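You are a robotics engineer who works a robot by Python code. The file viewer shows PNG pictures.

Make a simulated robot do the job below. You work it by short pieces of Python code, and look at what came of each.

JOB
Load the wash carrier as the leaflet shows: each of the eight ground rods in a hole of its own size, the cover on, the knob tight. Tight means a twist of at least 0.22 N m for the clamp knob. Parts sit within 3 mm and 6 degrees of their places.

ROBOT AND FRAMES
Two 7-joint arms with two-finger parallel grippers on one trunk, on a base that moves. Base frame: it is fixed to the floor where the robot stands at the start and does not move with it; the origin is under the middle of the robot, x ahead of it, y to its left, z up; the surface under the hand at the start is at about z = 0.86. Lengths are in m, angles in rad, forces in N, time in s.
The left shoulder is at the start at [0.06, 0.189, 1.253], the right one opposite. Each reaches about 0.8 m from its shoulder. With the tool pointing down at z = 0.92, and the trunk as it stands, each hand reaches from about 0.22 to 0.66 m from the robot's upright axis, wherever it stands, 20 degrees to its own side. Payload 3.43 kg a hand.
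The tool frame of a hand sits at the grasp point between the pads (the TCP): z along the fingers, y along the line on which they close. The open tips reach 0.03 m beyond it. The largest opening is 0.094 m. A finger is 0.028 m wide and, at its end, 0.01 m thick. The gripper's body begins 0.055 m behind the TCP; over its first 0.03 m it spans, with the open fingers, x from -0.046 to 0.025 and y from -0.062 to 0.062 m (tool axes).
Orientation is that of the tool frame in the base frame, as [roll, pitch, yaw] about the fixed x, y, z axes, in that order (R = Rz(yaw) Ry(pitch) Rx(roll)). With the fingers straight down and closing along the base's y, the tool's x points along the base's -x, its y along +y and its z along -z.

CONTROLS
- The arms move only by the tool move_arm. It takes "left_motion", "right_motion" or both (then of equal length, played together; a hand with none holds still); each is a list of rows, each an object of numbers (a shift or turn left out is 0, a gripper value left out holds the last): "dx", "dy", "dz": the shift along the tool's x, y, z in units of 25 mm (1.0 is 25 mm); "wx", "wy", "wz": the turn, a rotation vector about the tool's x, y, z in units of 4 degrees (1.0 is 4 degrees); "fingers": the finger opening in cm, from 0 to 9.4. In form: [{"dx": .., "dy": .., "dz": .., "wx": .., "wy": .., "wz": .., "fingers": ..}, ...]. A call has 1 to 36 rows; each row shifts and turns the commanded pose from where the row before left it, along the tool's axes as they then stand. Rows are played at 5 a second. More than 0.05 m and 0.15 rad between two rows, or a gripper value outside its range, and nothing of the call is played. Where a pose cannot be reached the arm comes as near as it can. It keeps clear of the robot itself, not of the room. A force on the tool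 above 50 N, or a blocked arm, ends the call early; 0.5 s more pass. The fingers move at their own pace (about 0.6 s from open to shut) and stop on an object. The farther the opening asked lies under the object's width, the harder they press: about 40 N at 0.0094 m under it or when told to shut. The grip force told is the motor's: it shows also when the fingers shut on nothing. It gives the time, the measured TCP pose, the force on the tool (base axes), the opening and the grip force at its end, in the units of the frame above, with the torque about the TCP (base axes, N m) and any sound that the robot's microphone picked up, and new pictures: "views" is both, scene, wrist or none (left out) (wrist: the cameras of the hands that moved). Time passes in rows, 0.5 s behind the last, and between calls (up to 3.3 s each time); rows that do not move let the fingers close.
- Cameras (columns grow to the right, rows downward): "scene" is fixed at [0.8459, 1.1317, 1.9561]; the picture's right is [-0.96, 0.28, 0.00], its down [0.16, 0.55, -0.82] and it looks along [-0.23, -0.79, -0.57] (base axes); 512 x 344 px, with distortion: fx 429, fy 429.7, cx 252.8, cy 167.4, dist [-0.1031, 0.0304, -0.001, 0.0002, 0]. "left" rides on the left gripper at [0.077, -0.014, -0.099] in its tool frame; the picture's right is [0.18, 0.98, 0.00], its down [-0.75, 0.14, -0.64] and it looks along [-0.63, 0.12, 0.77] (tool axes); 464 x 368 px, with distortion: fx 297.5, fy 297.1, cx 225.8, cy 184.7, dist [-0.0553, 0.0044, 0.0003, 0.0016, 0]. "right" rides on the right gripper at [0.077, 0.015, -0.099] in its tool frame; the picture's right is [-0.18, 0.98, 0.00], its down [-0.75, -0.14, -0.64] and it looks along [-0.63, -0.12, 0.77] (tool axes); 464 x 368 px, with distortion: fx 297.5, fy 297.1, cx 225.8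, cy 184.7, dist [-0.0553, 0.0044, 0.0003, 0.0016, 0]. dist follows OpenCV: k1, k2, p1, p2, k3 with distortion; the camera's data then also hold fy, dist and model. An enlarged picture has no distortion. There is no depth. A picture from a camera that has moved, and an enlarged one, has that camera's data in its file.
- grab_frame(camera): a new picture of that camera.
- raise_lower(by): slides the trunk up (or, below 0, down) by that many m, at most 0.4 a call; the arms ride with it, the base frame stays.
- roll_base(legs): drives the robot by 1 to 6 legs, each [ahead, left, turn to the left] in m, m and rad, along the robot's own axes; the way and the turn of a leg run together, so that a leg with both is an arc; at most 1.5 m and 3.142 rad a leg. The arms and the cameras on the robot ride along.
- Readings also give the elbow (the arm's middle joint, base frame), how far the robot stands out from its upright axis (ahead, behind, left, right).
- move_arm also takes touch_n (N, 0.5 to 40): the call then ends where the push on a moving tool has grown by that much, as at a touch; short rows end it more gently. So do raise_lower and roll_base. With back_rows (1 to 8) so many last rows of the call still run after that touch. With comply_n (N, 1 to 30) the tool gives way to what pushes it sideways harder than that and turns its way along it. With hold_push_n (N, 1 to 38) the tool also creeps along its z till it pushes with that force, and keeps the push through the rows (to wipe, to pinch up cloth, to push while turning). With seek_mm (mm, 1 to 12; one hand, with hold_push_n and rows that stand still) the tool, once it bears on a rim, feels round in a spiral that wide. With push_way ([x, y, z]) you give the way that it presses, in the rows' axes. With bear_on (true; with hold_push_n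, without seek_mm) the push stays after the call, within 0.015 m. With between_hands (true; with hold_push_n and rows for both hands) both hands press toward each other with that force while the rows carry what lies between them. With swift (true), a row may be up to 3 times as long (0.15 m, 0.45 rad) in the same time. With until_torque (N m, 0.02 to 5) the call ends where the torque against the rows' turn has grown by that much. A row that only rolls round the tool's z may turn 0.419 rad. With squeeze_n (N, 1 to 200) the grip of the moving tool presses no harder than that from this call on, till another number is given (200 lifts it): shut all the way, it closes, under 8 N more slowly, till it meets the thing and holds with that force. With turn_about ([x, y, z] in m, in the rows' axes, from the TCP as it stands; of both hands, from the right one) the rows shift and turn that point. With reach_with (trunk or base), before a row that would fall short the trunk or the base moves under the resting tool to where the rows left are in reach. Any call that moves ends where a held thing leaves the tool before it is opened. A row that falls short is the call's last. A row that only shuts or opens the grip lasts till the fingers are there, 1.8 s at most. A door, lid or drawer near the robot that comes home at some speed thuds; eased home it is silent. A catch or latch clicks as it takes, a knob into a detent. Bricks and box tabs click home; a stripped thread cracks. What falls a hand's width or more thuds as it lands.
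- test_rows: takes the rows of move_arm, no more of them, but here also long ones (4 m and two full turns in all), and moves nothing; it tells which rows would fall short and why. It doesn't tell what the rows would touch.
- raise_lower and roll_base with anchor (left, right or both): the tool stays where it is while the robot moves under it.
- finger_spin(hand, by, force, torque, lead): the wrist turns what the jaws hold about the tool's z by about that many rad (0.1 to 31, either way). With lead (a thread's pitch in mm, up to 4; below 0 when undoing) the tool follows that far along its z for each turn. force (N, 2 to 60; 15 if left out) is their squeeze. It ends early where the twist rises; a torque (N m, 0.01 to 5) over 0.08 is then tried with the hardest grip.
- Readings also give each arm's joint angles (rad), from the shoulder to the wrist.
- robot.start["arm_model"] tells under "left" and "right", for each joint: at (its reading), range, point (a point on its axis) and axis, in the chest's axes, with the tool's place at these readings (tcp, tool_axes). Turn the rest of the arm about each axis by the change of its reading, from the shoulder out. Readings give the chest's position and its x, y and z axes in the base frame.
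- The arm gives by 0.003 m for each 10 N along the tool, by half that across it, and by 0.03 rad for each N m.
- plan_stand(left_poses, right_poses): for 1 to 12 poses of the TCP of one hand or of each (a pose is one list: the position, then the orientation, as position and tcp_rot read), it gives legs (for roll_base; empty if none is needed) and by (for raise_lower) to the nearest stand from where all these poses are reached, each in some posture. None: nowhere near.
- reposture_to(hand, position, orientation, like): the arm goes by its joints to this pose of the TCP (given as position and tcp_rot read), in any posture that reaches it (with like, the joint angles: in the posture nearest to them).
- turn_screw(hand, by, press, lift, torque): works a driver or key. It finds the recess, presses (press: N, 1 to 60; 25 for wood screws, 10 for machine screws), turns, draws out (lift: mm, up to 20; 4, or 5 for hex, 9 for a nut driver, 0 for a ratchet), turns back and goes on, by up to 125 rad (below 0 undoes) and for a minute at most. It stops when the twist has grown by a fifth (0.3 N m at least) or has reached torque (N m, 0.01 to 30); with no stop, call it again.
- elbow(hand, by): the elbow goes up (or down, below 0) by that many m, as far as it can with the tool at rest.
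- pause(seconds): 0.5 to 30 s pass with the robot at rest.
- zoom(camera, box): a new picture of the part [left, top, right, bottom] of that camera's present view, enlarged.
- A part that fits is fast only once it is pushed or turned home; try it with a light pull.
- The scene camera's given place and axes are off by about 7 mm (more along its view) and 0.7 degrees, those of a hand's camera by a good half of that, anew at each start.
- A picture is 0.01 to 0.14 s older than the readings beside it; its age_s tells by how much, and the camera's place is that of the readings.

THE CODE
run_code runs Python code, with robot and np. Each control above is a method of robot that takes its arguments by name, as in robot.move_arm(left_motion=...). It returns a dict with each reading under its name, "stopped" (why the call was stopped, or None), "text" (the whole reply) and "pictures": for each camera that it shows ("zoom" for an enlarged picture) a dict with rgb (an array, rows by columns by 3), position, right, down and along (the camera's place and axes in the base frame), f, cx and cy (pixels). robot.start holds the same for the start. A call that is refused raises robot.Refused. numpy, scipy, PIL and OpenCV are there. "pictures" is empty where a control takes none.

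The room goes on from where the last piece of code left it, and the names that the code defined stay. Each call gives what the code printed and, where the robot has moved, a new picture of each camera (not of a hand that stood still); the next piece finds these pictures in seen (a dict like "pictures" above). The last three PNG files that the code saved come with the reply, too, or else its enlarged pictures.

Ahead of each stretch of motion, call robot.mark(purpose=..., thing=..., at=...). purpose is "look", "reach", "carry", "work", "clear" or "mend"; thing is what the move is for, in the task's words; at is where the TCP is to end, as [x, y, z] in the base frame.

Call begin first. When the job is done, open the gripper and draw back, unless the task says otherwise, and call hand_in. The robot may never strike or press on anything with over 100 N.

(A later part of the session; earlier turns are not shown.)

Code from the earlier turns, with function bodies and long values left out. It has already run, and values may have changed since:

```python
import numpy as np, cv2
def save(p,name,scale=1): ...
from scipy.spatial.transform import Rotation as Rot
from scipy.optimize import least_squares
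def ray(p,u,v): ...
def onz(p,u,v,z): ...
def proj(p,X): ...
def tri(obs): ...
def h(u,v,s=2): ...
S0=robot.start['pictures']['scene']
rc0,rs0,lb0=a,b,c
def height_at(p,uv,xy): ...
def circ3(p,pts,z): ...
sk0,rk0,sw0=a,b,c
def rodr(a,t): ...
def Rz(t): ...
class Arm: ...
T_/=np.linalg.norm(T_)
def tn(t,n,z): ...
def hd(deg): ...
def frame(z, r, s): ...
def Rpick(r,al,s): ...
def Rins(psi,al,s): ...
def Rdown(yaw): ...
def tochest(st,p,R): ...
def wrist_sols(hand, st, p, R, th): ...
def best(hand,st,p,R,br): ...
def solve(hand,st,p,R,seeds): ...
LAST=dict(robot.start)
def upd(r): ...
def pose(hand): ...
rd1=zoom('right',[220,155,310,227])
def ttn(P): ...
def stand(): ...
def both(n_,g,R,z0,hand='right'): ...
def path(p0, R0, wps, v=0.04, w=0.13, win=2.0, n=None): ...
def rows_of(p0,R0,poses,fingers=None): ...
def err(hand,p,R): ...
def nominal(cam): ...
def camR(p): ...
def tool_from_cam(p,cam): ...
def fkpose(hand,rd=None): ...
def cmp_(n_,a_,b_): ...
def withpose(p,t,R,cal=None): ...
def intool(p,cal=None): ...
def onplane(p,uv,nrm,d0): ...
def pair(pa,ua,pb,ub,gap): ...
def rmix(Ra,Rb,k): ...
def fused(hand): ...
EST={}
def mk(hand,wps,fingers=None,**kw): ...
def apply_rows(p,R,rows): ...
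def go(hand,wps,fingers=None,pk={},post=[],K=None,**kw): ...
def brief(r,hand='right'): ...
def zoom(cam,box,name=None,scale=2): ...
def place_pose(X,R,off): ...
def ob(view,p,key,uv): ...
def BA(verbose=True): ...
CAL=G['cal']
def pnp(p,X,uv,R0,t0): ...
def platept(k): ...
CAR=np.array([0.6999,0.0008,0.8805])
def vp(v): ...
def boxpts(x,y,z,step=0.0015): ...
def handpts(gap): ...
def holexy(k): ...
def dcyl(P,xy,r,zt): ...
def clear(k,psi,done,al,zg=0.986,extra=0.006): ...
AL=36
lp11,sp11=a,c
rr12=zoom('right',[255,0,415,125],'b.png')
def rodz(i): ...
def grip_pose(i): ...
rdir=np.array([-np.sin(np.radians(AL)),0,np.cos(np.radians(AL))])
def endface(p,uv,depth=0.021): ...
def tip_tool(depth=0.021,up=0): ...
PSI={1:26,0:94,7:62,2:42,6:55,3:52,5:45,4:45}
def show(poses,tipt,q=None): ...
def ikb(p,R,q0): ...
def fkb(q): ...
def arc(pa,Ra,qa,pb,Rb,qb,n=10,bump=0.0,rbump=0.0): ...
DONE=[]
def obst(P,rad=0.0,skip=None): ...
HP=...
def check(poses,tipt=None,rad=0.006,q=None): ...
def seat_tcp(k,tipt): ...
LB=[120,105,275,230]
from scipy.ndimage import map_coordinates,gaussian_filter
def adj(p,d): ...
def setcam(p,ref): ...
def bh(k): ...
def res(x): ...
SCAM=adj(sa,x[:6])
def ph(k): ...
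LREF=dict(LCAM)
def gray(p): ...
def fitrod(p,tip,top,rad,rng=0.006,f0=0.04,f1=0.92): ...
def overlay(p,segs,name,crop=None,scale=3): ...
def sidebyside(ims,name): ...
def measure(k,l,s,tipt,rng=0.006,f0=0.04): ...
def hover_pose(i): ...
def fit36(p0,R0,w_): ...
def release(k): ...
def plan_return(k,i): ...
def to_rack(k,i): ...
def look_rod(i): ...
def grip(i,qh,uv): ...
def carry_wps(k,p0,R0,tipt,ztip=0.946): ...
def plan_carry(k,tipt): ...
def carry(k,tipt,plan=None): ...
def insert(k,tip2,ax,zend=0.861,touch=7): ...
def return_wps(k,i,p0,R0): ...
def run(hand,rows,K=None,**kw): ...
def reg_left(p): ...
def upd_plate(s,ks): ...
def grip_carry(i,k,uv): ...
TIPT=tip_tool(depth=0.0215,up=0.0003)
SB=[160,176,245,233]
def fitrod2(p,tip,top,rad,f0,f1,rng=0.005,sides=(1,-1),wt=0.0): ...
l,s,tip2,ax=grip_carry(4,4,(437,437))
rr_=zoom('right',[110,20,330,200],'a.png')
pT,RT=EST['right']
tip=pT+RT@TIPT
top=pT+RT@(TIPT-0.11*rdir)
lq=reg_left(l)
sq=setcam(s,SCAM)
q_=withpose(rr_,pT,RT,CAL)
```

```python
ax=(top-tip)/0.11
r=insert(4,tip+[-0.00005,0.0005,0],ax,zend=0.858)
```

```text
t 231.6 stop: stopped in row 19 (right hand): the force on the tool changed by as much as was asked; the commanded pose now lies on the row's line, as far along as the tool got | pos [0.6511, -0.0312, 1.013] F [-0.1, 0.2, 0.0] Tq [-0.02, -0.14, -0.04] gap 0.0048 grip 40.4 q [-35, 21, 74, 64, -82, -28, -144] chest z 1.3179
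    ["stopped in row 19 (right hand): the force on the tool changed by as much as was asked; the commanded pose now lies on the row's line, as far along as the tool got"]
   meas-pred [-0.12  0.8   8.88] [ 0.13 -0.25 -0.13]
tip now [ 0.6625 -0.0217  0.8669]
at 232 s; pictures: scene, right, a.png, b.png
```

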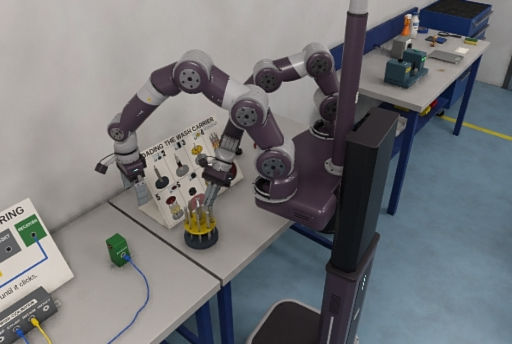

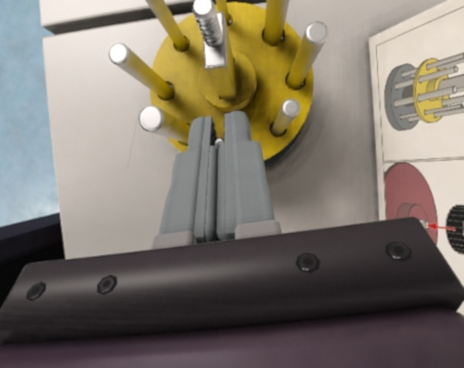

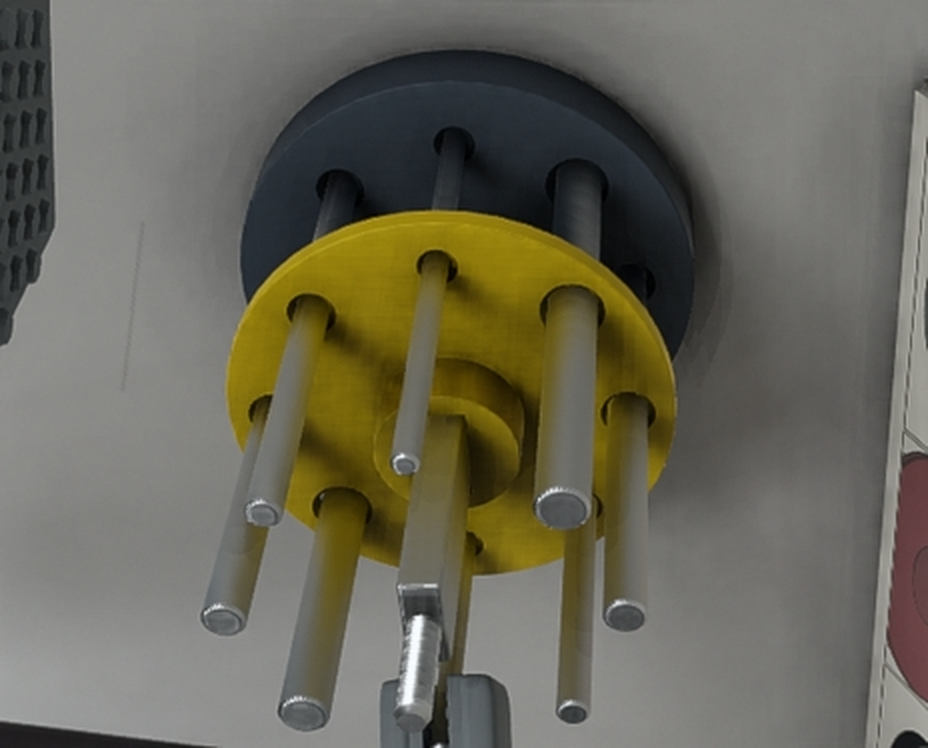

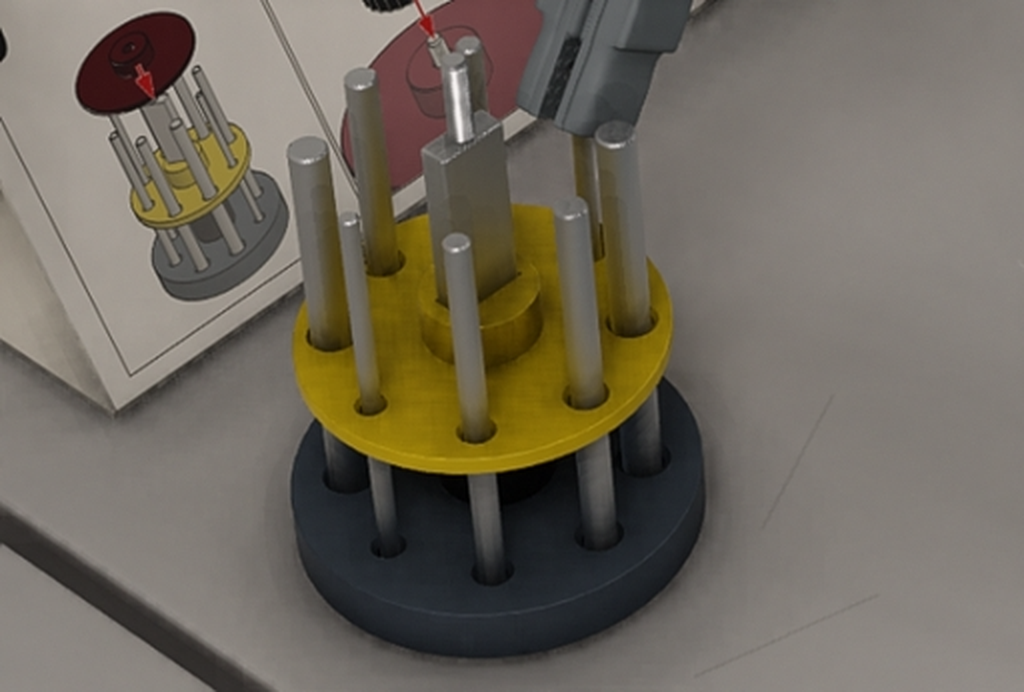

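```python
pT,RT=EST['right']
p1=pT+[0,0,0.036]; p2=p1+[0,0,0.025]-0.035*hd(PSI[4])
robot.mark(purpose='clear',thing='6 mm ground rod',at=[float(x) for x in p2])
rows=[{'fingers':1.05}]+mk('right',[(p1,RT),(p2,RT,1.3)],lambda i,n:1.05 if i<n-2 else 5.5,v=0.017,win=1)
r=run('right',rows,K=0.4); DONE.append(4)
COV=np.array([0.279,-0.527,0.880]); Rv=Rdown(5)
q0=np.array(LAST['right_joint angles'])
for tgt in [np.r_[COV[:2],0.975],tn(0.02,0.50,1.02),tn(0.05,0.47,1.04)]:
    q1=ikb(tgt,Rv,np.radians([30,50,30,80,0,30,-90])); print(ttn(tgt),np.degrees(q1).round())
    check([fkb(q0+(q1-q0)*s__) for s__ in np.linspace(0,1,21)])
a=zoom('left',LB,'a.png'); b=zoom('scene',[160,195,245,252],'b.png')
```

```text
t 233.9 stop: None | pos [0.6215, -0.0536, 1.0733] F [-0.1, 0.6, -0.5] Tq [0.02, 0.0, 0.02] gap 0.0553 grip 0.1 q [-30, 8, 70, 80, -91, -29, -139] chest z 1.318
   meas-pred [-0.89 -1.35 -1.02] [ 0.01  0.1  -0.07]
[-0.0531  0.5939  0.975 ] [ 34.  69.  11.  61.   0.  40. -89.]
{'hand-post': (63, 0), 'hand-rods': (46, 0), 'hand-leaf': (0, 6)}
q min [ -30.   10.    9.   62.  -89.  -29. -142.    0.] max [ 34.  69.  66.  82.   0.  39. -89.   0.] step [3. 5. 8. 3. 8. 4. 6. 0.]
[0.02 0.5  1.02] [ 31.  42.  23.  94.   0.  21. -85.]
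{'hand-post': (63, 0), 'hand-rods': (46, 0), 'hand-leaf': (0, 10)}
q min [ -30.   10.   12.   82.  -89.  -29. -142.    0.] max [ 31.  47.  66. 104.   0.  19. -85.   0.] step [ 3.  5.  8.  4. 10.  3.  5.  0.]
[0.05 0.47 1.04] [ 28.  33.  27. 102.   0.  17. -83.]
{'hand-post': (63, 0), 'hand-rods': (46, 0), 'hand-leaf': (20, 11)}
q min [ -30.   10.   15.   82.  -89.  -29. -142.    0.] max [ 28.  40.  66. 111.   0.  15. -82.   0.] step [ 3.  4.  8.  5. 10.  3.  5.  0.]
at 234 s; pictures: scene, right, a.png, b.png
```

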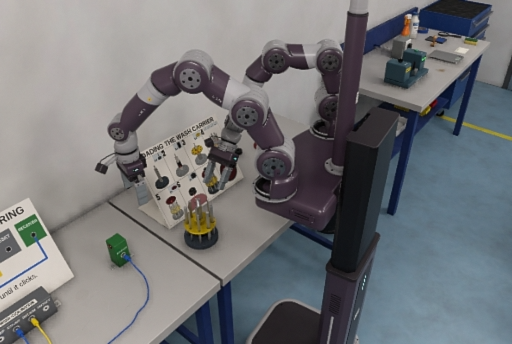

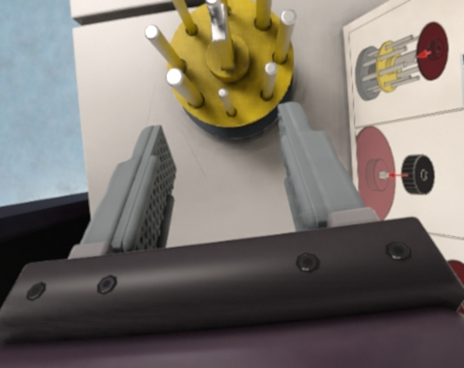

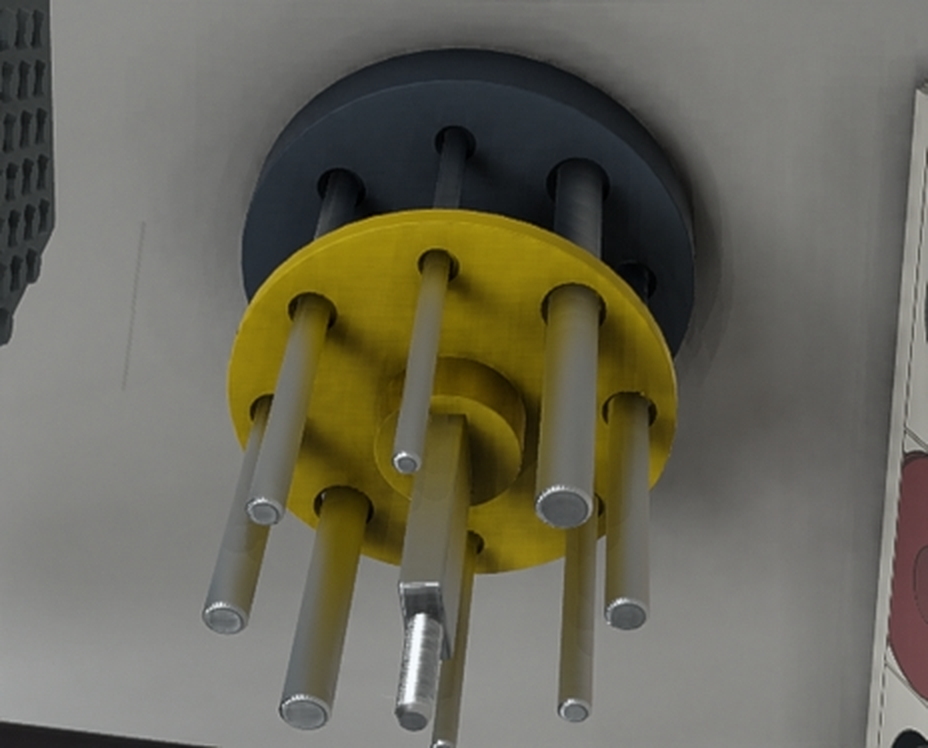

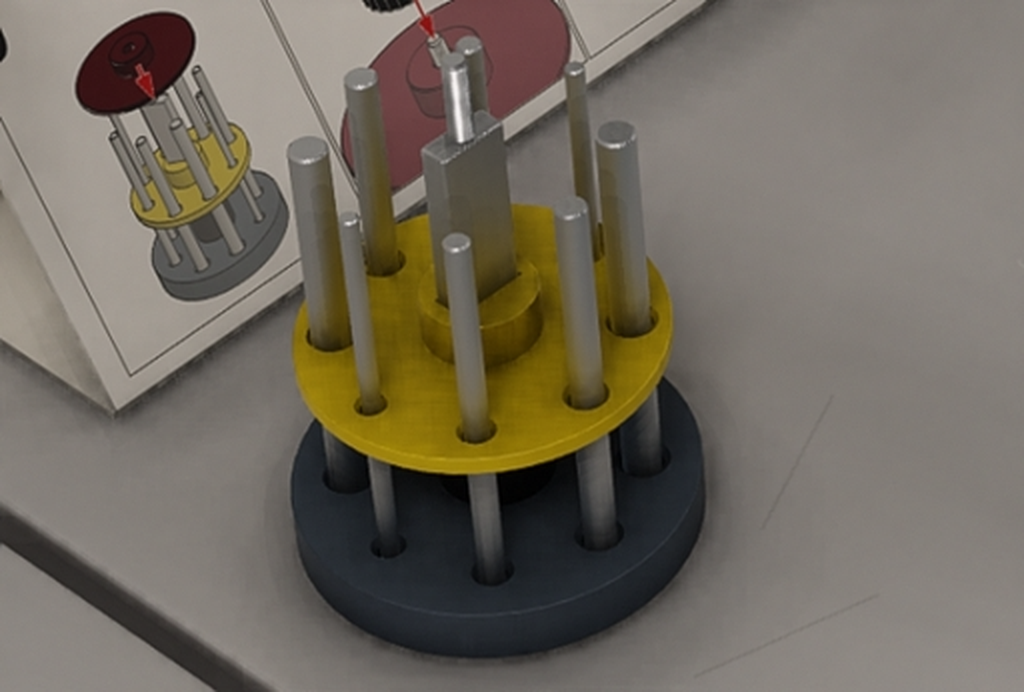

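```python
sq=setcam(b,SCAM); lq=reg_left(a)
tS={7:(308,149),6:(361,77),5:(470,44),4:(574,67),3:(617,131),2:(570,205),1:(456,241),0:(350,218)}
tL={0:(406,463),1:(265,512),2:(226,618),3:(305,713),5:(574,712),6:(626,614),7:(564,509)}
for k in range(8):
    if k in tL: X_,e=tri([(sq,*h(*tS[k])),(lq,*h(*tL[k]))]); print(k,((X_-np.r_[holexy(k),1.0])*1e3).round(1))
    else: print(k,height_at(sq,h(*tS[k]),holexy(k)))
for yaw in (5,-35):
  for tgt in [tn(0.08,0.42,1.02),tn(0.08,0.39,1.02),tn(0.04,0.40,1.02)]:
    q1=ikb(tgt,Rdown(yaw),np.radians([30,30,30,110,0,10,-80])); print(yaw,ttn(tgt),np.degrees(q1).round())
    ps=[fkb(q0+(q1-q0)*s__) for s__ in np.linspace(0,1,21)]
    print('   leaf',min(obst(HP@R.T+p)['leaf'] for p,R in ps).round(3),'zmin',min(p[2] for p,R in ps).round(3))
```

```text
left shift [ 0.24 -0.09] 4 [0.33 0.21]
0 [-0.6 -0.5  8.3]
1 [ 0.2 -0.9  8.8]
2 [-0.1 -0.4  8.7]
3 [-0.  -0.4  8.7]
4 [ 0.6624 -0.0226  1.0086]
5 [-0.5 -0.1  8.7]
6 [-0.4  0.3  9. ]
7 [-0.  -0.4  8.8]
5 [0.08 0.42 1.02] [ 26.  29.  36. 110.   0.   6. -81.]
   leaf 0.047 zmin 1.02
5 [0.08 0.39 1.02] [ 29.  24.  41. 113.   0.   2. -83.]
   leaf 0.06 zmin 1.02
5 [0.04 0.4  1.02] [ 35.  28.  36. 110.   0.   6. -89.]
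   leaf 0.044 zmin 1.02
-35 [0.08 0.42 1.02] [ 26.  29.  36. 110.   0.   6. -41.]
   leaf 0.045 zmin 1.02
-35 [0.08 0.39 1.02] [ 29.  25.  40. 113.   0.   2. -43.]
   leaf 0.058 zmin 1.02
-35 [0.04 0.4  1.02] [ 35.  28.  36. 110.   0.   6. -49.]
   leaf 0.042 zmin 1.02
at 234 s; pictures: none, as the robot has not moved
```

```python
Sq=setcam(S0,SCAM); f0=onz(Sq,169,229,0.861);f1=onz(Sq,243,178,0.861)
for uv,f in [((134,156),f0),((215,114),f1)]:
    o,d=ray(Sq,*uv); k=((f-o)@T_)/(d@T_); print('leaflet foot',ttn(f),'top',ttn(o+k*d))
tgt=tn(0.08,0.415,1.02); q1=ikb(tgt,Rv,np.radians([30,30,30,110,0,10,-80])); print(np.degrees(q1).round())
robot.mark(purpose='reach',thing='cover',at=[0.279,-0.527,0.897])
r=upd(robot.reposture_to(hand='right',position=[float(x) for x in tgt],orientation=[float(x) for x in Rot.from_matrix(Rv).as_euler('xyz')],like=[float(x) for x in q1])); brief(r)
f=fused('right'); cmp_('meas-cmd',f,(tgt,Rv)); EST['right']=(tgt+0.5*(f[0]-tgt),rmix(Rv,f[1],0.4))
rows=mk('right',[(np.r_[COV[:2],0.955],Rv)],5.5,v=0.035); print(robot.test_rows(right_motion=rows)['text'])
```

```text
leaflet foot [0.6342 0.5061 0.861 ] top [0.6342 0.6469 1.1287]
leaflet foot [0.2166 0.5037 0.861 ] top [0.2166 0.6517 1.1217]
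[ 27.  28.  37. 110.   0.   5. -81.]
t 236.7 stop: None | pos [0.2929, -0.3046, 1.0201] F [-0.6, 0.7, 0.0] Tq [-0.01, 0.0, 0.0] gap 0.0553 grip 0.1 q [27, 27, 42, 106, 3, 5, -84] chest z 1.3258
meas-cmd [-0.12  0.44 -0.16] [ 0.07 -0.19  0.13]
every row is in reach
at 237 s; pictures: scene, right
```

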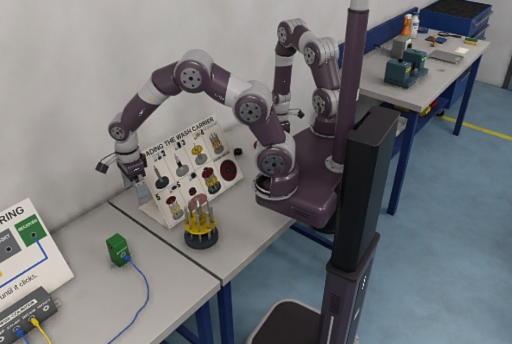

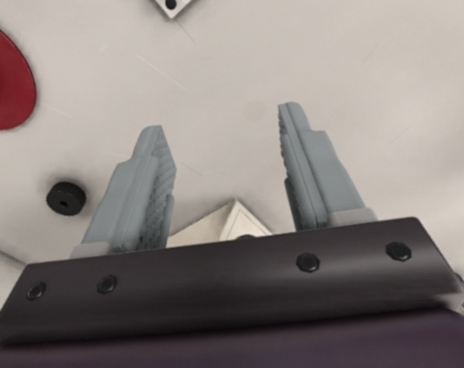

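```python
rk20=zoom('right',[28,168,106,230],'b.png')
r=run('right',rows)
a=zoom('right',[100,0,330,185],'a.png')
```

```text
t 239.5 stop: None | pos [0.2793, -0.5291, 0.9546] F [-0.4, -0.6, 0.4] Tq [0.0, 0.0, 0.02] gap 0.0553 grip 0.0 q [34, 70, 17, 54, 0, 40, -89] chest z 1.3169
   meas-pred [ 0.39 -1.72 -0.18] [ 0.04 -0.07  0.15]
at 240 s; pictures: scene, right, b.png, a.png
```

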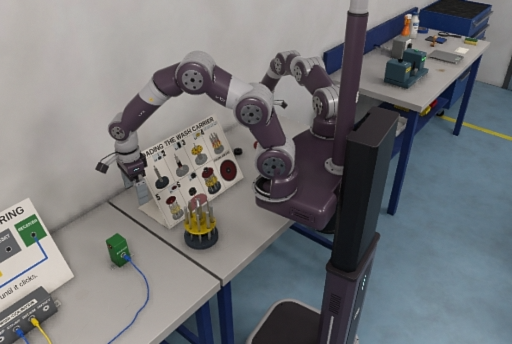

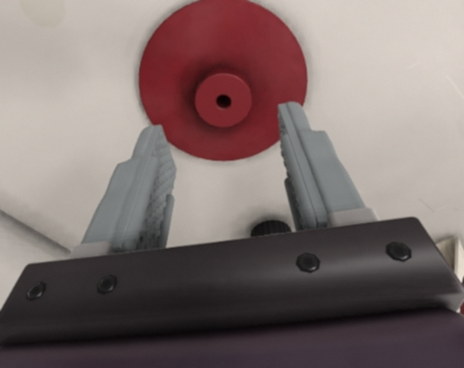

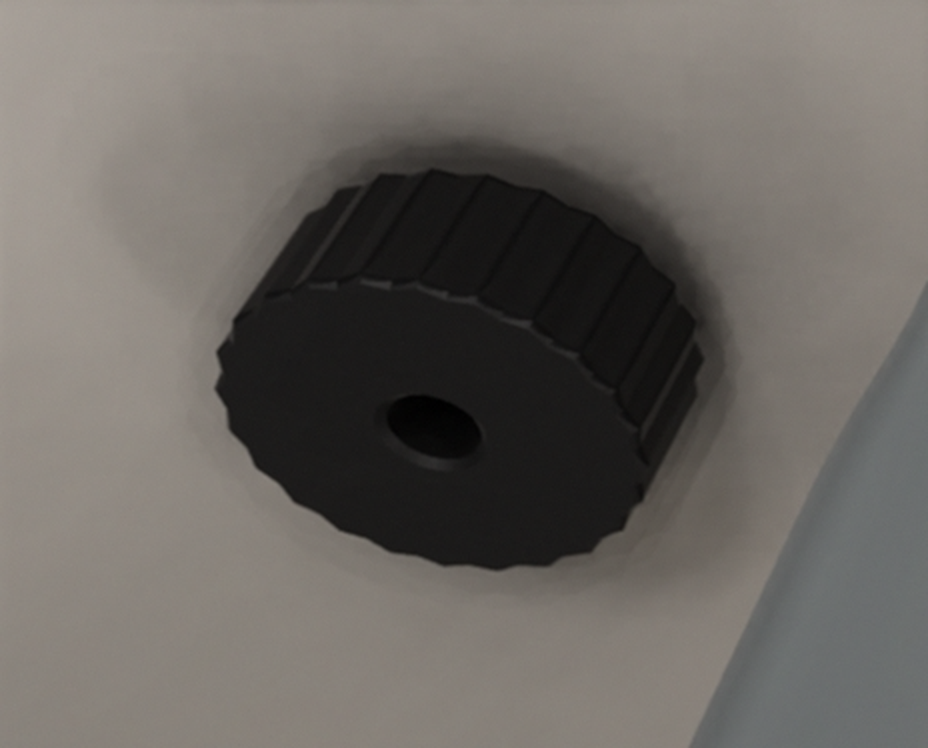

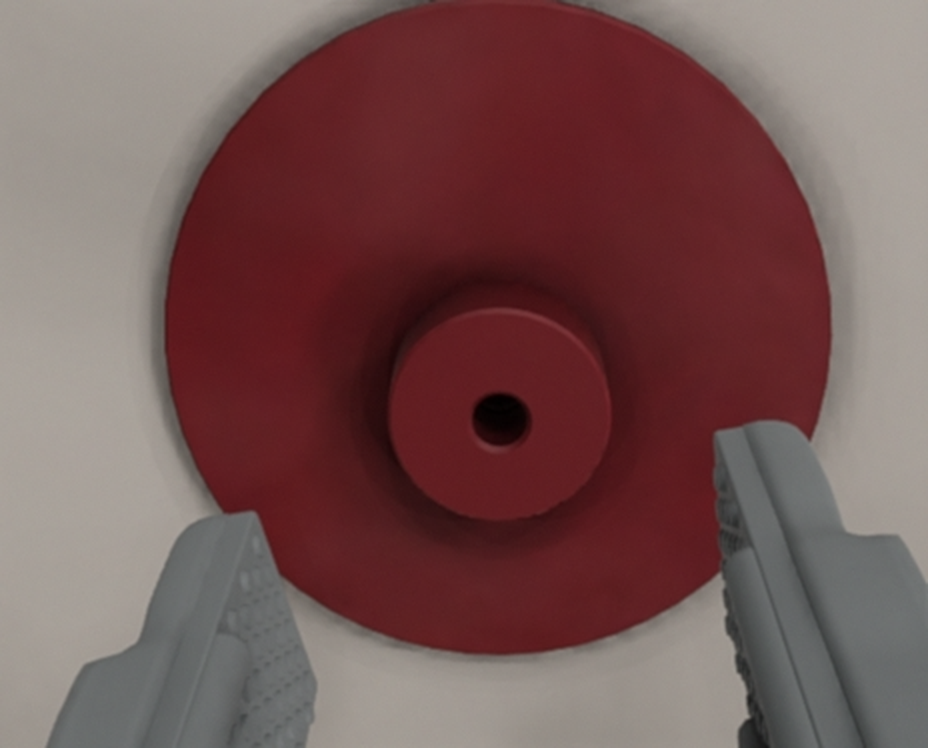

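```python
rc21=a; q_=withpose(rc21,*EST['right'],CAL); qd=withpose(rd1,*vp(1),CAL); qc=withpose(rc0,*vp(0),CAL)
X_,e=tri([(q_,*h(501,421)),(qd,*h(481,472)),(qc,*h(402,452))]); print('cover hole',X_,e)
for z in (0.880,0.882): print(z,circ3(q_,[h(*v) for v in [(389,415),(500,308),(611,412),(500,520)]],z))
for z in (0.864,0.866): print(z,circ3(q_,[h(*v) for v in [(166,320),(831,320),(500,654),(280,80),(720,78),(250,548)]],z))
qk0=withpose(rk0,*vp(0),CAL); qk=withpose(rk20,*rk20['tool'],CAL)
K_,e=tri([(qk0,*h(452,422)),(qk,*h(429,432))]); print('knob',K_,e,circ3(qk,[h(*v) for v in [(216,388),(500,570),(645,470),(420,287),(295,502),(592,553)]],K_[2]))
print('knob side',height_at(qk,h(488,177),onz(qk,*h(480,294),K_[2])[:2]))
qr=withpose(rr12,*rr12['tool'],CAL)
for n_,uv in [('top near',(543,558)),('bottom near',(540,507)),('boss',(538,494)),('hole',(542,576))]: print(n_,height_at(qr,h(*uv),K_[:2]-(0.0 if n_=='hole' else 0.01 if n_=='boss' else 0.018)*(K_[:2]-qr['position'][:2])/np.linalg.norm(K_[:2]-qr['position'][:2])))
```

```text
cover hole [ 0.2801 -0.5279  0.8783] [array([ 1.46, -0.86]), array([ 0.37, -0.25]), array([-1.54,  0.79])]
0.88 (array([ 0.2795, -0.5285]), np.float64(0.017664325201132626), np.float64(4.0921175406233995e-05))
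0.882 (array([ 0.2786, -0.5284]), np.float64(0.017462591562317907), np.float64(4.045383926011212e-05))
0.864 (array([ 0.2804, -0.5287]), np.float64(0.055845362752913436), np.float64(0.0004437335987430846))
0.866 (array([ 0.2796, -0.5286]), np.float64(0.055260977718863465), np.float64(0.00043909021814300675))
knob [ 0.422  -0.4953  0.884 ] [array([-0.12, -1.61]), array([-0.05,  1.76])] (array([ 0.4215, -0.4946]), np.float64(0.01941317827471743), np.float64(0.0002175499295637151))
knob side [ 0.4015 -0.4858  0.8704]
top near [ 0.4085 -0.4833  0.8796]
bottom near [ 0.4091 -0.4826  0.8651]
boss [ 0.4153 -0.4877  0.8597]
hole [ 0.4221 -0.4952  0.8818]
at 240 s; pictures: none, as the robot has not moved
```

```python
gp=np.array([0.2801,-0.5285,0.8975])
robot.mark(purpose='reach',thing='cover',at=[float(x) for x in gp])
r=go('right',[(gp,Rv)],fingers=4.6,pk=dict(v=0.014),post=[{'fingers':0}])
a=zoom('right',[80,0,360,225],'a.png')
```

```text
t 242.1 stop: None | pos [0.2798, -0.5265, 0.8982] F [-0.2, 0.7, 0.7] Tq [-0.1, 0.0, -0.01] gap 0.0347 grip 39.9 q [34, 81, 15, 46, 0, 39, -88] chest z 1.3169
   meas-pred [0.13 2.82 0.44] [ 0.06  0.03 -0.01]
at 242 s; pictures: scene, right, a.png
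```

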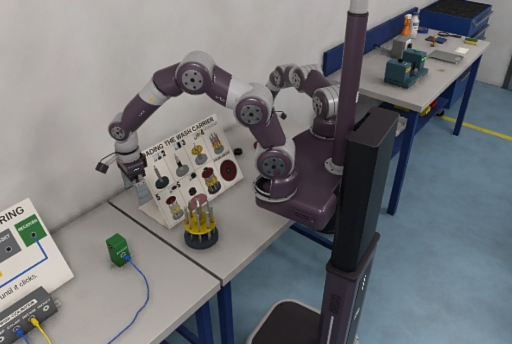

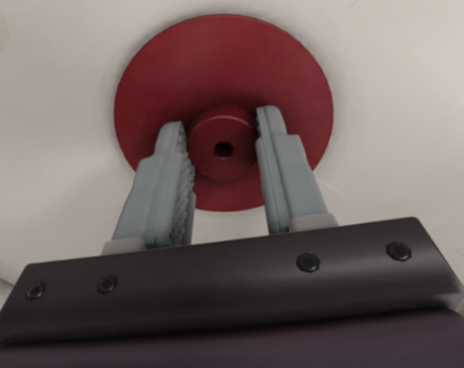

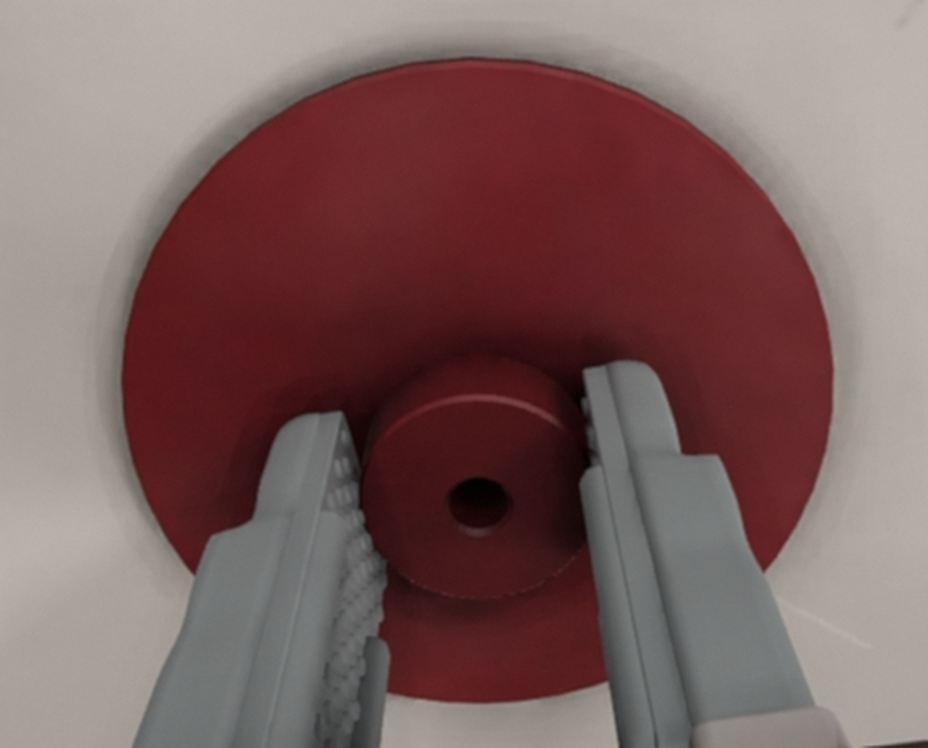

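```python
rc22=a; ct=intool(rc22,CAL)
rim=[h(*v) for v in [(122,375),(833,375),(490,703),(190,572),(765,572),(150,270),(805,265)]]
for z in (0.032,0.0335,0.035): print(z,circ3(ct,rim,z),onz(ct,*h(479,507),z-0.015))
pT,RT=EST['right']
w_=[(pT+[0,0,0.045],Rv,0.6),(tn(0.08,0.485,1.03),Rv),(tn(0.33,0.45,1.095),Rv),(np.r_[CAR[:2]-0.02*T_[:2],1.094],Rv),(np.r_[CAR[:2],1.085],Rv,0.4)]
ps=path(pT,RT,w_); check(ps)
disc=np.array([0.056*hd(a_)+[0,0,0.0375] for a_ in range(0,360,15)]+[[0,0,0.0375]])
print({k:round(min(obst(disc@R.T+p)[k] for p,R in ps),3) for k in('leaf','post','rods','left')})
rows=rows_of(pT,RT,ps); print(len(rows),robot.test_rows(right_motion=rows)['text'])
```

```text
0.032 (array([0.0003, 0.0002]), np.float64(0.05478615448560427), np.float64(0.0003164407291294524)) [0.001  0.0004 0.017 ]
0.0335 (array([-0.0005,  0.0001]), np.float64(0.055407277933955404), np.float64(0.0003200282916937386)) [0.0001 0.0002 0.0185]
0.035 (array([-0.0014, -0.0001]), np.float64(0.05602840138230657), np.float64(0.0003236158542580386)) [-0.0009  0.      0.02  ]
{'hand-post': (15, 22), 'hand-rods': (48, 22), 'hand-table': (12, 0)}
q min [-52.  26.  10.  48.   0.  15. -89.   0.] max [ 34.  80.  27. 110.   0.  41.  -3.   0.] step [ 7.  8.  3. 10.  0.  5.  7.  0.]
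{'leaf': np.float64(0.07), 'post': np.float64(0.008), 'rods': np.float64(0.038), 'left': np.float64(0.164)}
23 every row is in reach
at 242 s; pictures: scene
```

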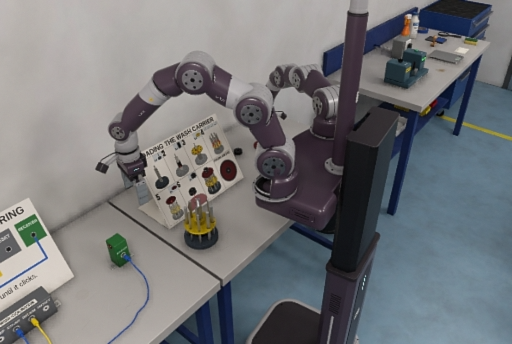

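```python
robot.mark(purpose='carry',thing='cover',at=[float(CAR[0]),float(CAR[1]),1.048])
r=run('right',rows)
a=zoom('right',[80,0,360,225],'a.png'); b=zoom('scene',SB,'b.png'); c=zoom('left',LB,'c.png')
```

```text
t 247.7 stop: None | pos [0.7007, 0.0005, 1.0823] F [-0.2, -0.5, -1.1] Tq [-0.02, 0.01, 0.01] gap 0.0347 grip 39.9 q [-52, 45, 21, 72, 0, 43, -3] chest z 1.3181
   meas-pred [ 1.4  -0.25 -2.36] [-0.02  0.07 -0.01]
at 248 s; pictures: scene, right, a.png, b.png, c.png
```

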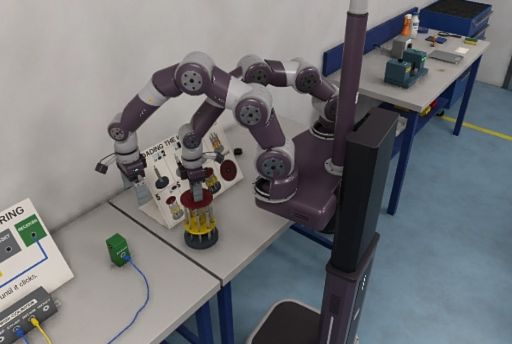

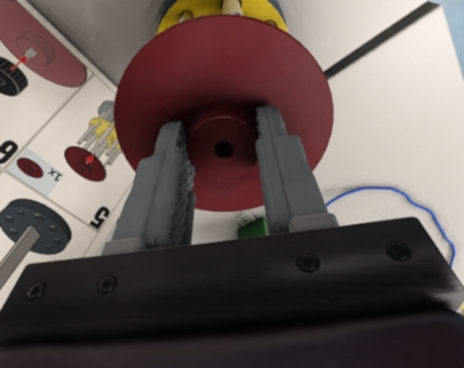

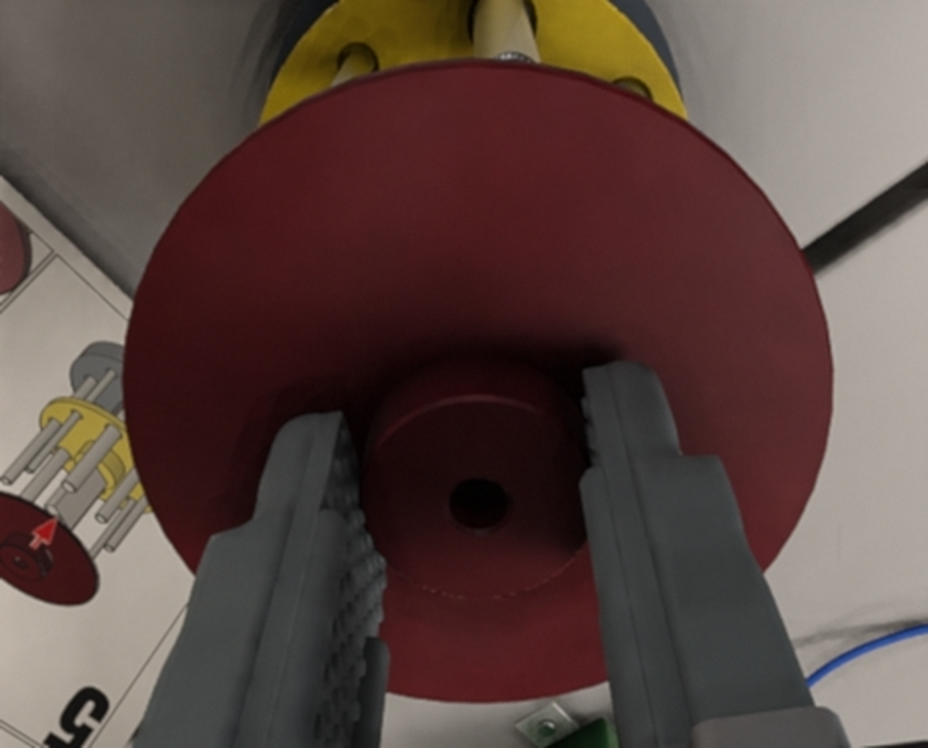

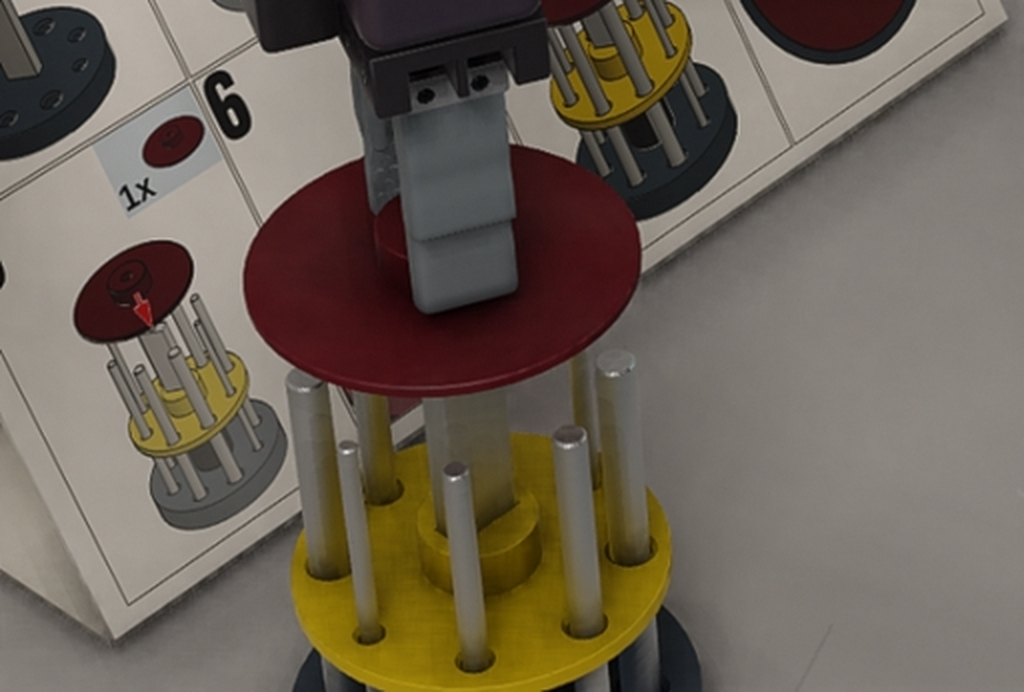

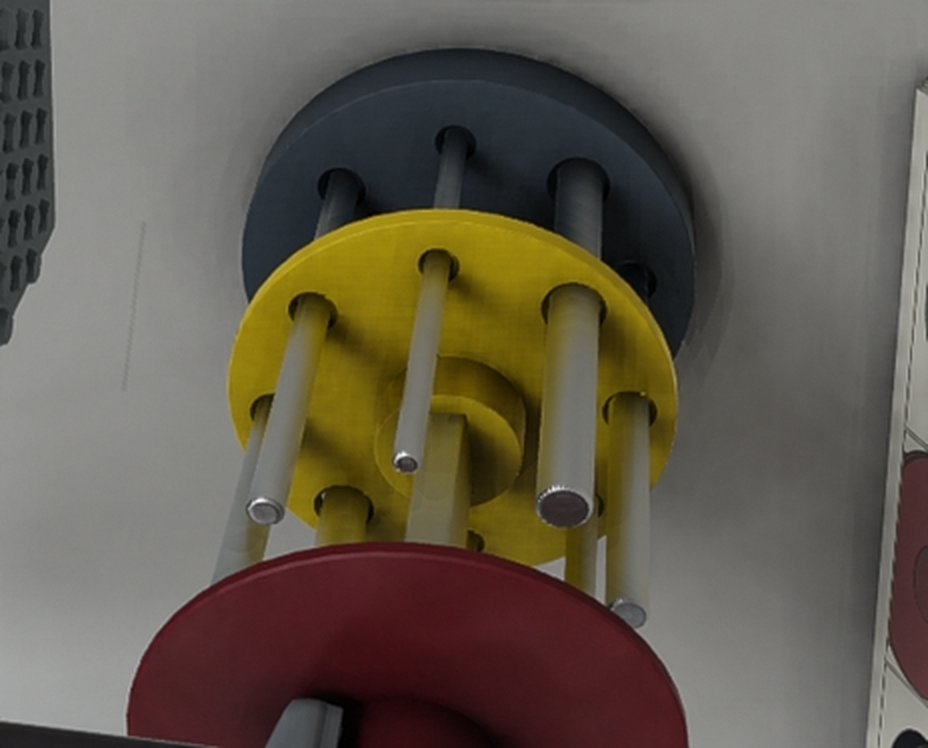

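```python
rc23,s23,l23=a,b,c
def fit_disc(cams,c0,R,th,feat,fitR=True,rng=0.004,iters=3):
    c=np.array(c0,float)
    for it in range(iters):
        obs=[]
        for ci,(p,angs) in enumerate(cams):
            F=gaussian_filter(feat(np.asarray(p['rgb']).astype(float)),0.7); v=p['position']-c; va=np.degrees(np.arctan2(v[1],v[0]))
            for a_ in angs:
                near=np.cos(np.radians(a_))>0; z=-th if near else 0
                ds=np.arange(-rng,rng,0.00005); P=c+[0,0,z]+(R+ds[:,None])*hd(va+a_); uv=proj(p,P)
                if uv.min()<1 or uv[:,1].max()>F.shape[0]-2: continue
                g=-np.gradient(gaussian_filter(map_coordinates(F,[uv[:,1],uv[:,0]],order=1),2)); j=g.argmax()
                if 3<j<len(ds)-4: obs.append((ci,z,uv[j]))
        def rs(x): return np.array([np.linalg.norm(onz(cams[ci][0],*uv,x[2]+z)[:2]-x[:2])-x[3] for ci,z,uv in obs])/0.0002
        s__=least_squares(rs,np.r_[c,R],x_scale=1e-3,loss='cauchy'); c=s__.x[:3]; R=s__.x[3]; rng=0.0025
    print('n',len(obs),'res',np.median(np.abs(s__.fun)).round(2),'R',round(R,4)); return c
sq=setcam(s23,SCAM); lq=reg_left(l23)
red=lambda I:(I[...,0]-I[...,1])/(I.sum(2)+30)
pT,RT=EST['right']; c0=pT+RT@[-0.0005,0,0.034]
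cc=fit_disc([(sq,np.r_[np.arange(-150,150,5)]),(lq,np.arange(-95,95,4))],c0,0.0555,0.0035,red); print(c0,cc,(cc-CAR)*1e3)
print('stud seen: scene',onz(setcam(sp11,SCAM),*h(454,61),1.0388)-CAR,'left',onz(LREF,*h(412,720),1.0388)-CAR)
ims=[]
for p_ in (sq,lq):
    im=overlay(p_,[],'',scale=2)
    for a_ in range(0,360,8):
        uv=(proj(p_,cc+0.0555*hd(a_))[0]+0.5)*2-0.5; cv2.circle(im,tuple(np.round(uv*16).astype(int)),20,(0,255,0),-1,cv2.LINE_AA,4)
    ims.append(im)
sidebyside([ims[0][100:450,200:700],ims[1][450:,80:740]],'m.png')
```

```text
left shift [-0.02 -0.07] 4 [0.53 0.35]
n 104 res 0.96 R 0.0551
[0.7016 0.0006 1.049 ] [0.7018 0.0013 1.0504] [  1.9303   0.4554 169.9183]
stud seen: scene [0.0002 0.0003 0.1583] left [-0.0001 -0.      0.1583]
at 248 s; pictures: m.png
```

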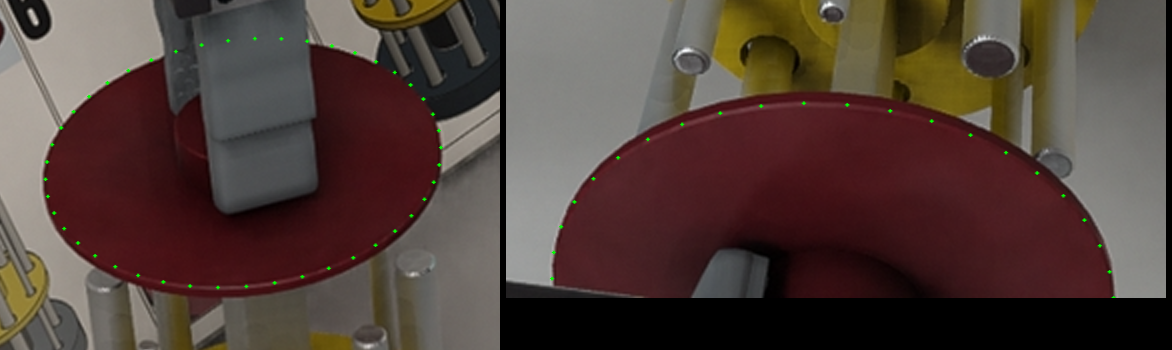

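```python
d=np.array([-0.0018,-0.0002,0])
r=go('right',[(pT+d+[0,0,-0.002],Rv,0.6),(pT+d+[0,0,-0.043],Rv)],pk=dict(v=0.004,win=1),touch_n=7)
print('cover top now',EST['right'][0][2]-pT[2]+cc[2])
a=zoom('right',[160,90,290,195],'a.png'); b=zoom('scene',SB,'b.png'); c=zoom('left',[120,115,275,240],'c.png')
```

```text
t 250.8 stop: stopped in row 13 (right hand): the force on the tool changed by as much as was asked; the commanded pose now lies on the row's line, as far along as the tool got | pos [0.699, 0.0003, 1.0481] F [1.8, -1.5, -0.5] Tq [-0.03, -0.04, 0.01] gap 0.0347 grip 39.5 q [-52, 48, 22, 70, 0, 39, -2] chest z 1.3179
    ["stopped in row 13 (right hand): the force on the tool changed by as much as was asked; the commanded pose now lies on the row's line, as far along as the tool got"]
   meas-pred [0.05 0.93 8.17] [-0.05 -0.03  0.01]
cover top now 1.0155863504278222
at 251 s; pictures: scene, right, a.png, b.png, c.png
```

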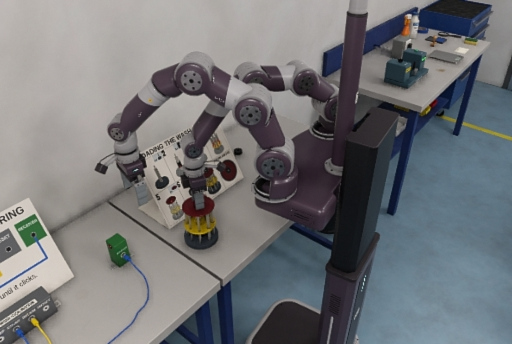

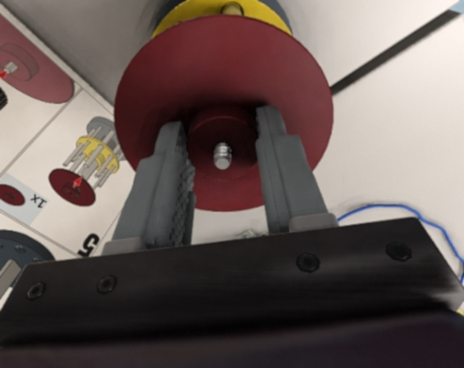

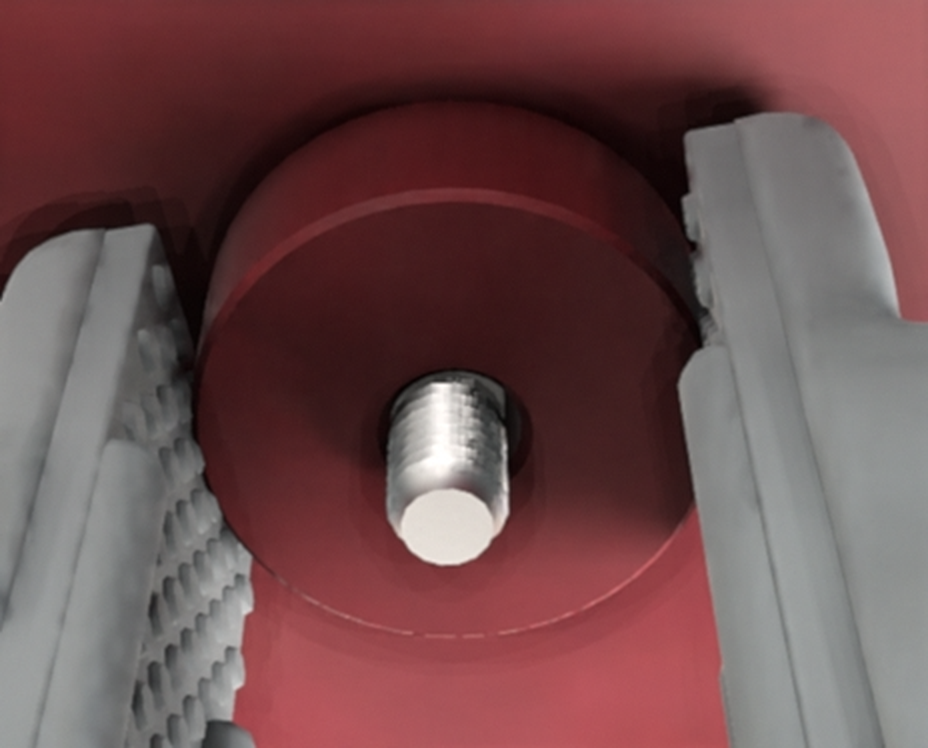

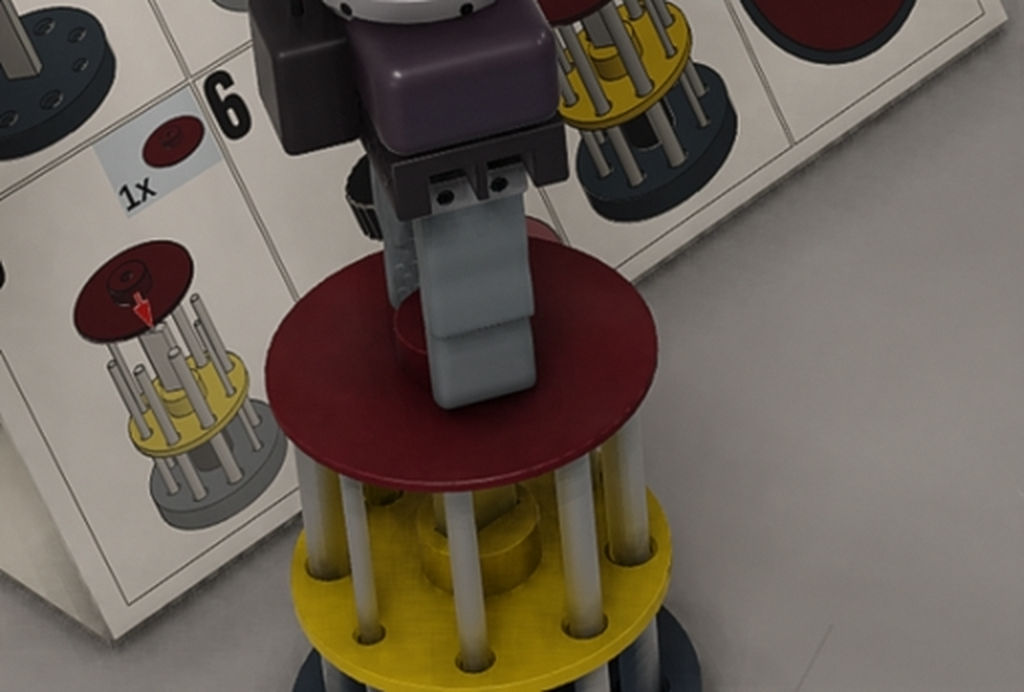

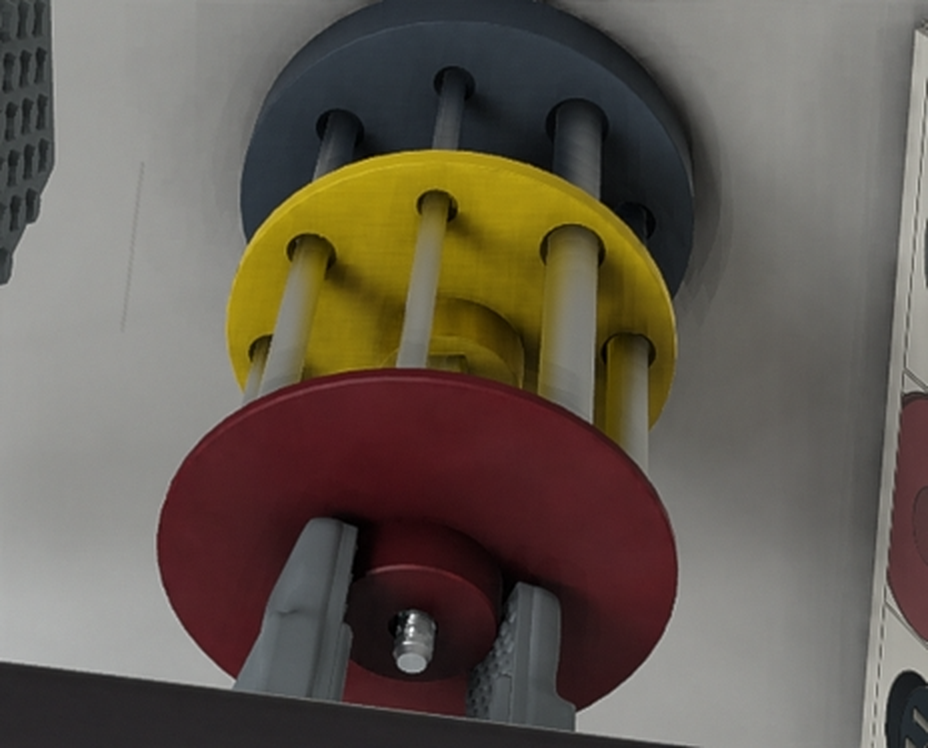

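```python
rc24,s24,l24=a,b,c
pT,RT=EST['right']; COVPOSE=pT.copy()
print('stud in tool',onz(intool(rc24,CAL),*h(447,526),pT[2]-1.0388))
KN=np.array([0.4217,-0.495])
robot.mark(purpose='clear',thing='cover',at=[float(x) for x in pT+[0,0,0.035]])
r=run('right',[{'fingers':5.5}]+mk('right',[(pT+[0,0,0.035],Rv)],v=0.018,win=1),K=0.3)
pT,RT=EST['right']
w_=[(tn(0.50,0.40,1.09),Rv),(tn(0.30,0.45,1.06),Rv),(tn(0.10,0.50,1.0),Rv),(np.r_[KN,0.955],Rv,0.8)]
ps=path(pT,RT,w_); check(ps); rows=rows_of(pT,RT,ps); t_=robot.test_rows(right_motion=rows)['text']; print(len(rows),t_)
assert 'every row is in reach' in t_ and min(obst(HP@R.T+p)['leaf'] for p,R in ps)>0.04
robot.mark(purpose='reach',thing='clamp knob',at=[float(KN[0]),float(KN[1]),0.895])
r=run('right',rows)
a=zoom('right',[160,45,280,141],'a.png'); b=zoom('scene',SB,'b.png'); c=zoom('left',[120,115,275,240],'c.png')
```

```text
stud in tool [-0.0007 -0.0006  0.0094]
t 252.3 stop: None | pos [0.7005, 0.0012, 1.0832] F [-0.2, 0.0, -0.5] Tq [-0.03, 0.01, -0.01] gap 0.0546 grip 0.0 q [-52, 44, 21, 72, 0, 42, -2] chest z 1.318
   meas-pred [ 1.   -0.43 -0.13] [-0.06 -0.01 -0.03]
{'hand-post': (14, 0), 'hand-rods': (46, 1), 'hand-leaf': (61, 18), 'hand-table': (63, 19)}
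q min [-51.  29.   9.  58.   0.  13. -73.   0.] max [ 19.  74.  28. 109.   0.  41.  -3.   0.] step [6. 7. 4. 9. 0. 6. 6. 0.]
20 every row is in reach
t 257.3 stop: None | pos [0.4211, -0.4974, 0.9578] F [0.0, 0.2, -0.8] Tq [0.0, 0.01, 0.01] gap 0.0546 grip 0.0 q [18, 70, 17, 51, 0, 41, -72] chest z 1.3182
   meas-pred [-0.64 -1.96  2.81] [-0.03 -0.07 -0.  ]
at 257 s; pictures: scene, right, a.png, b.png, c.png
```

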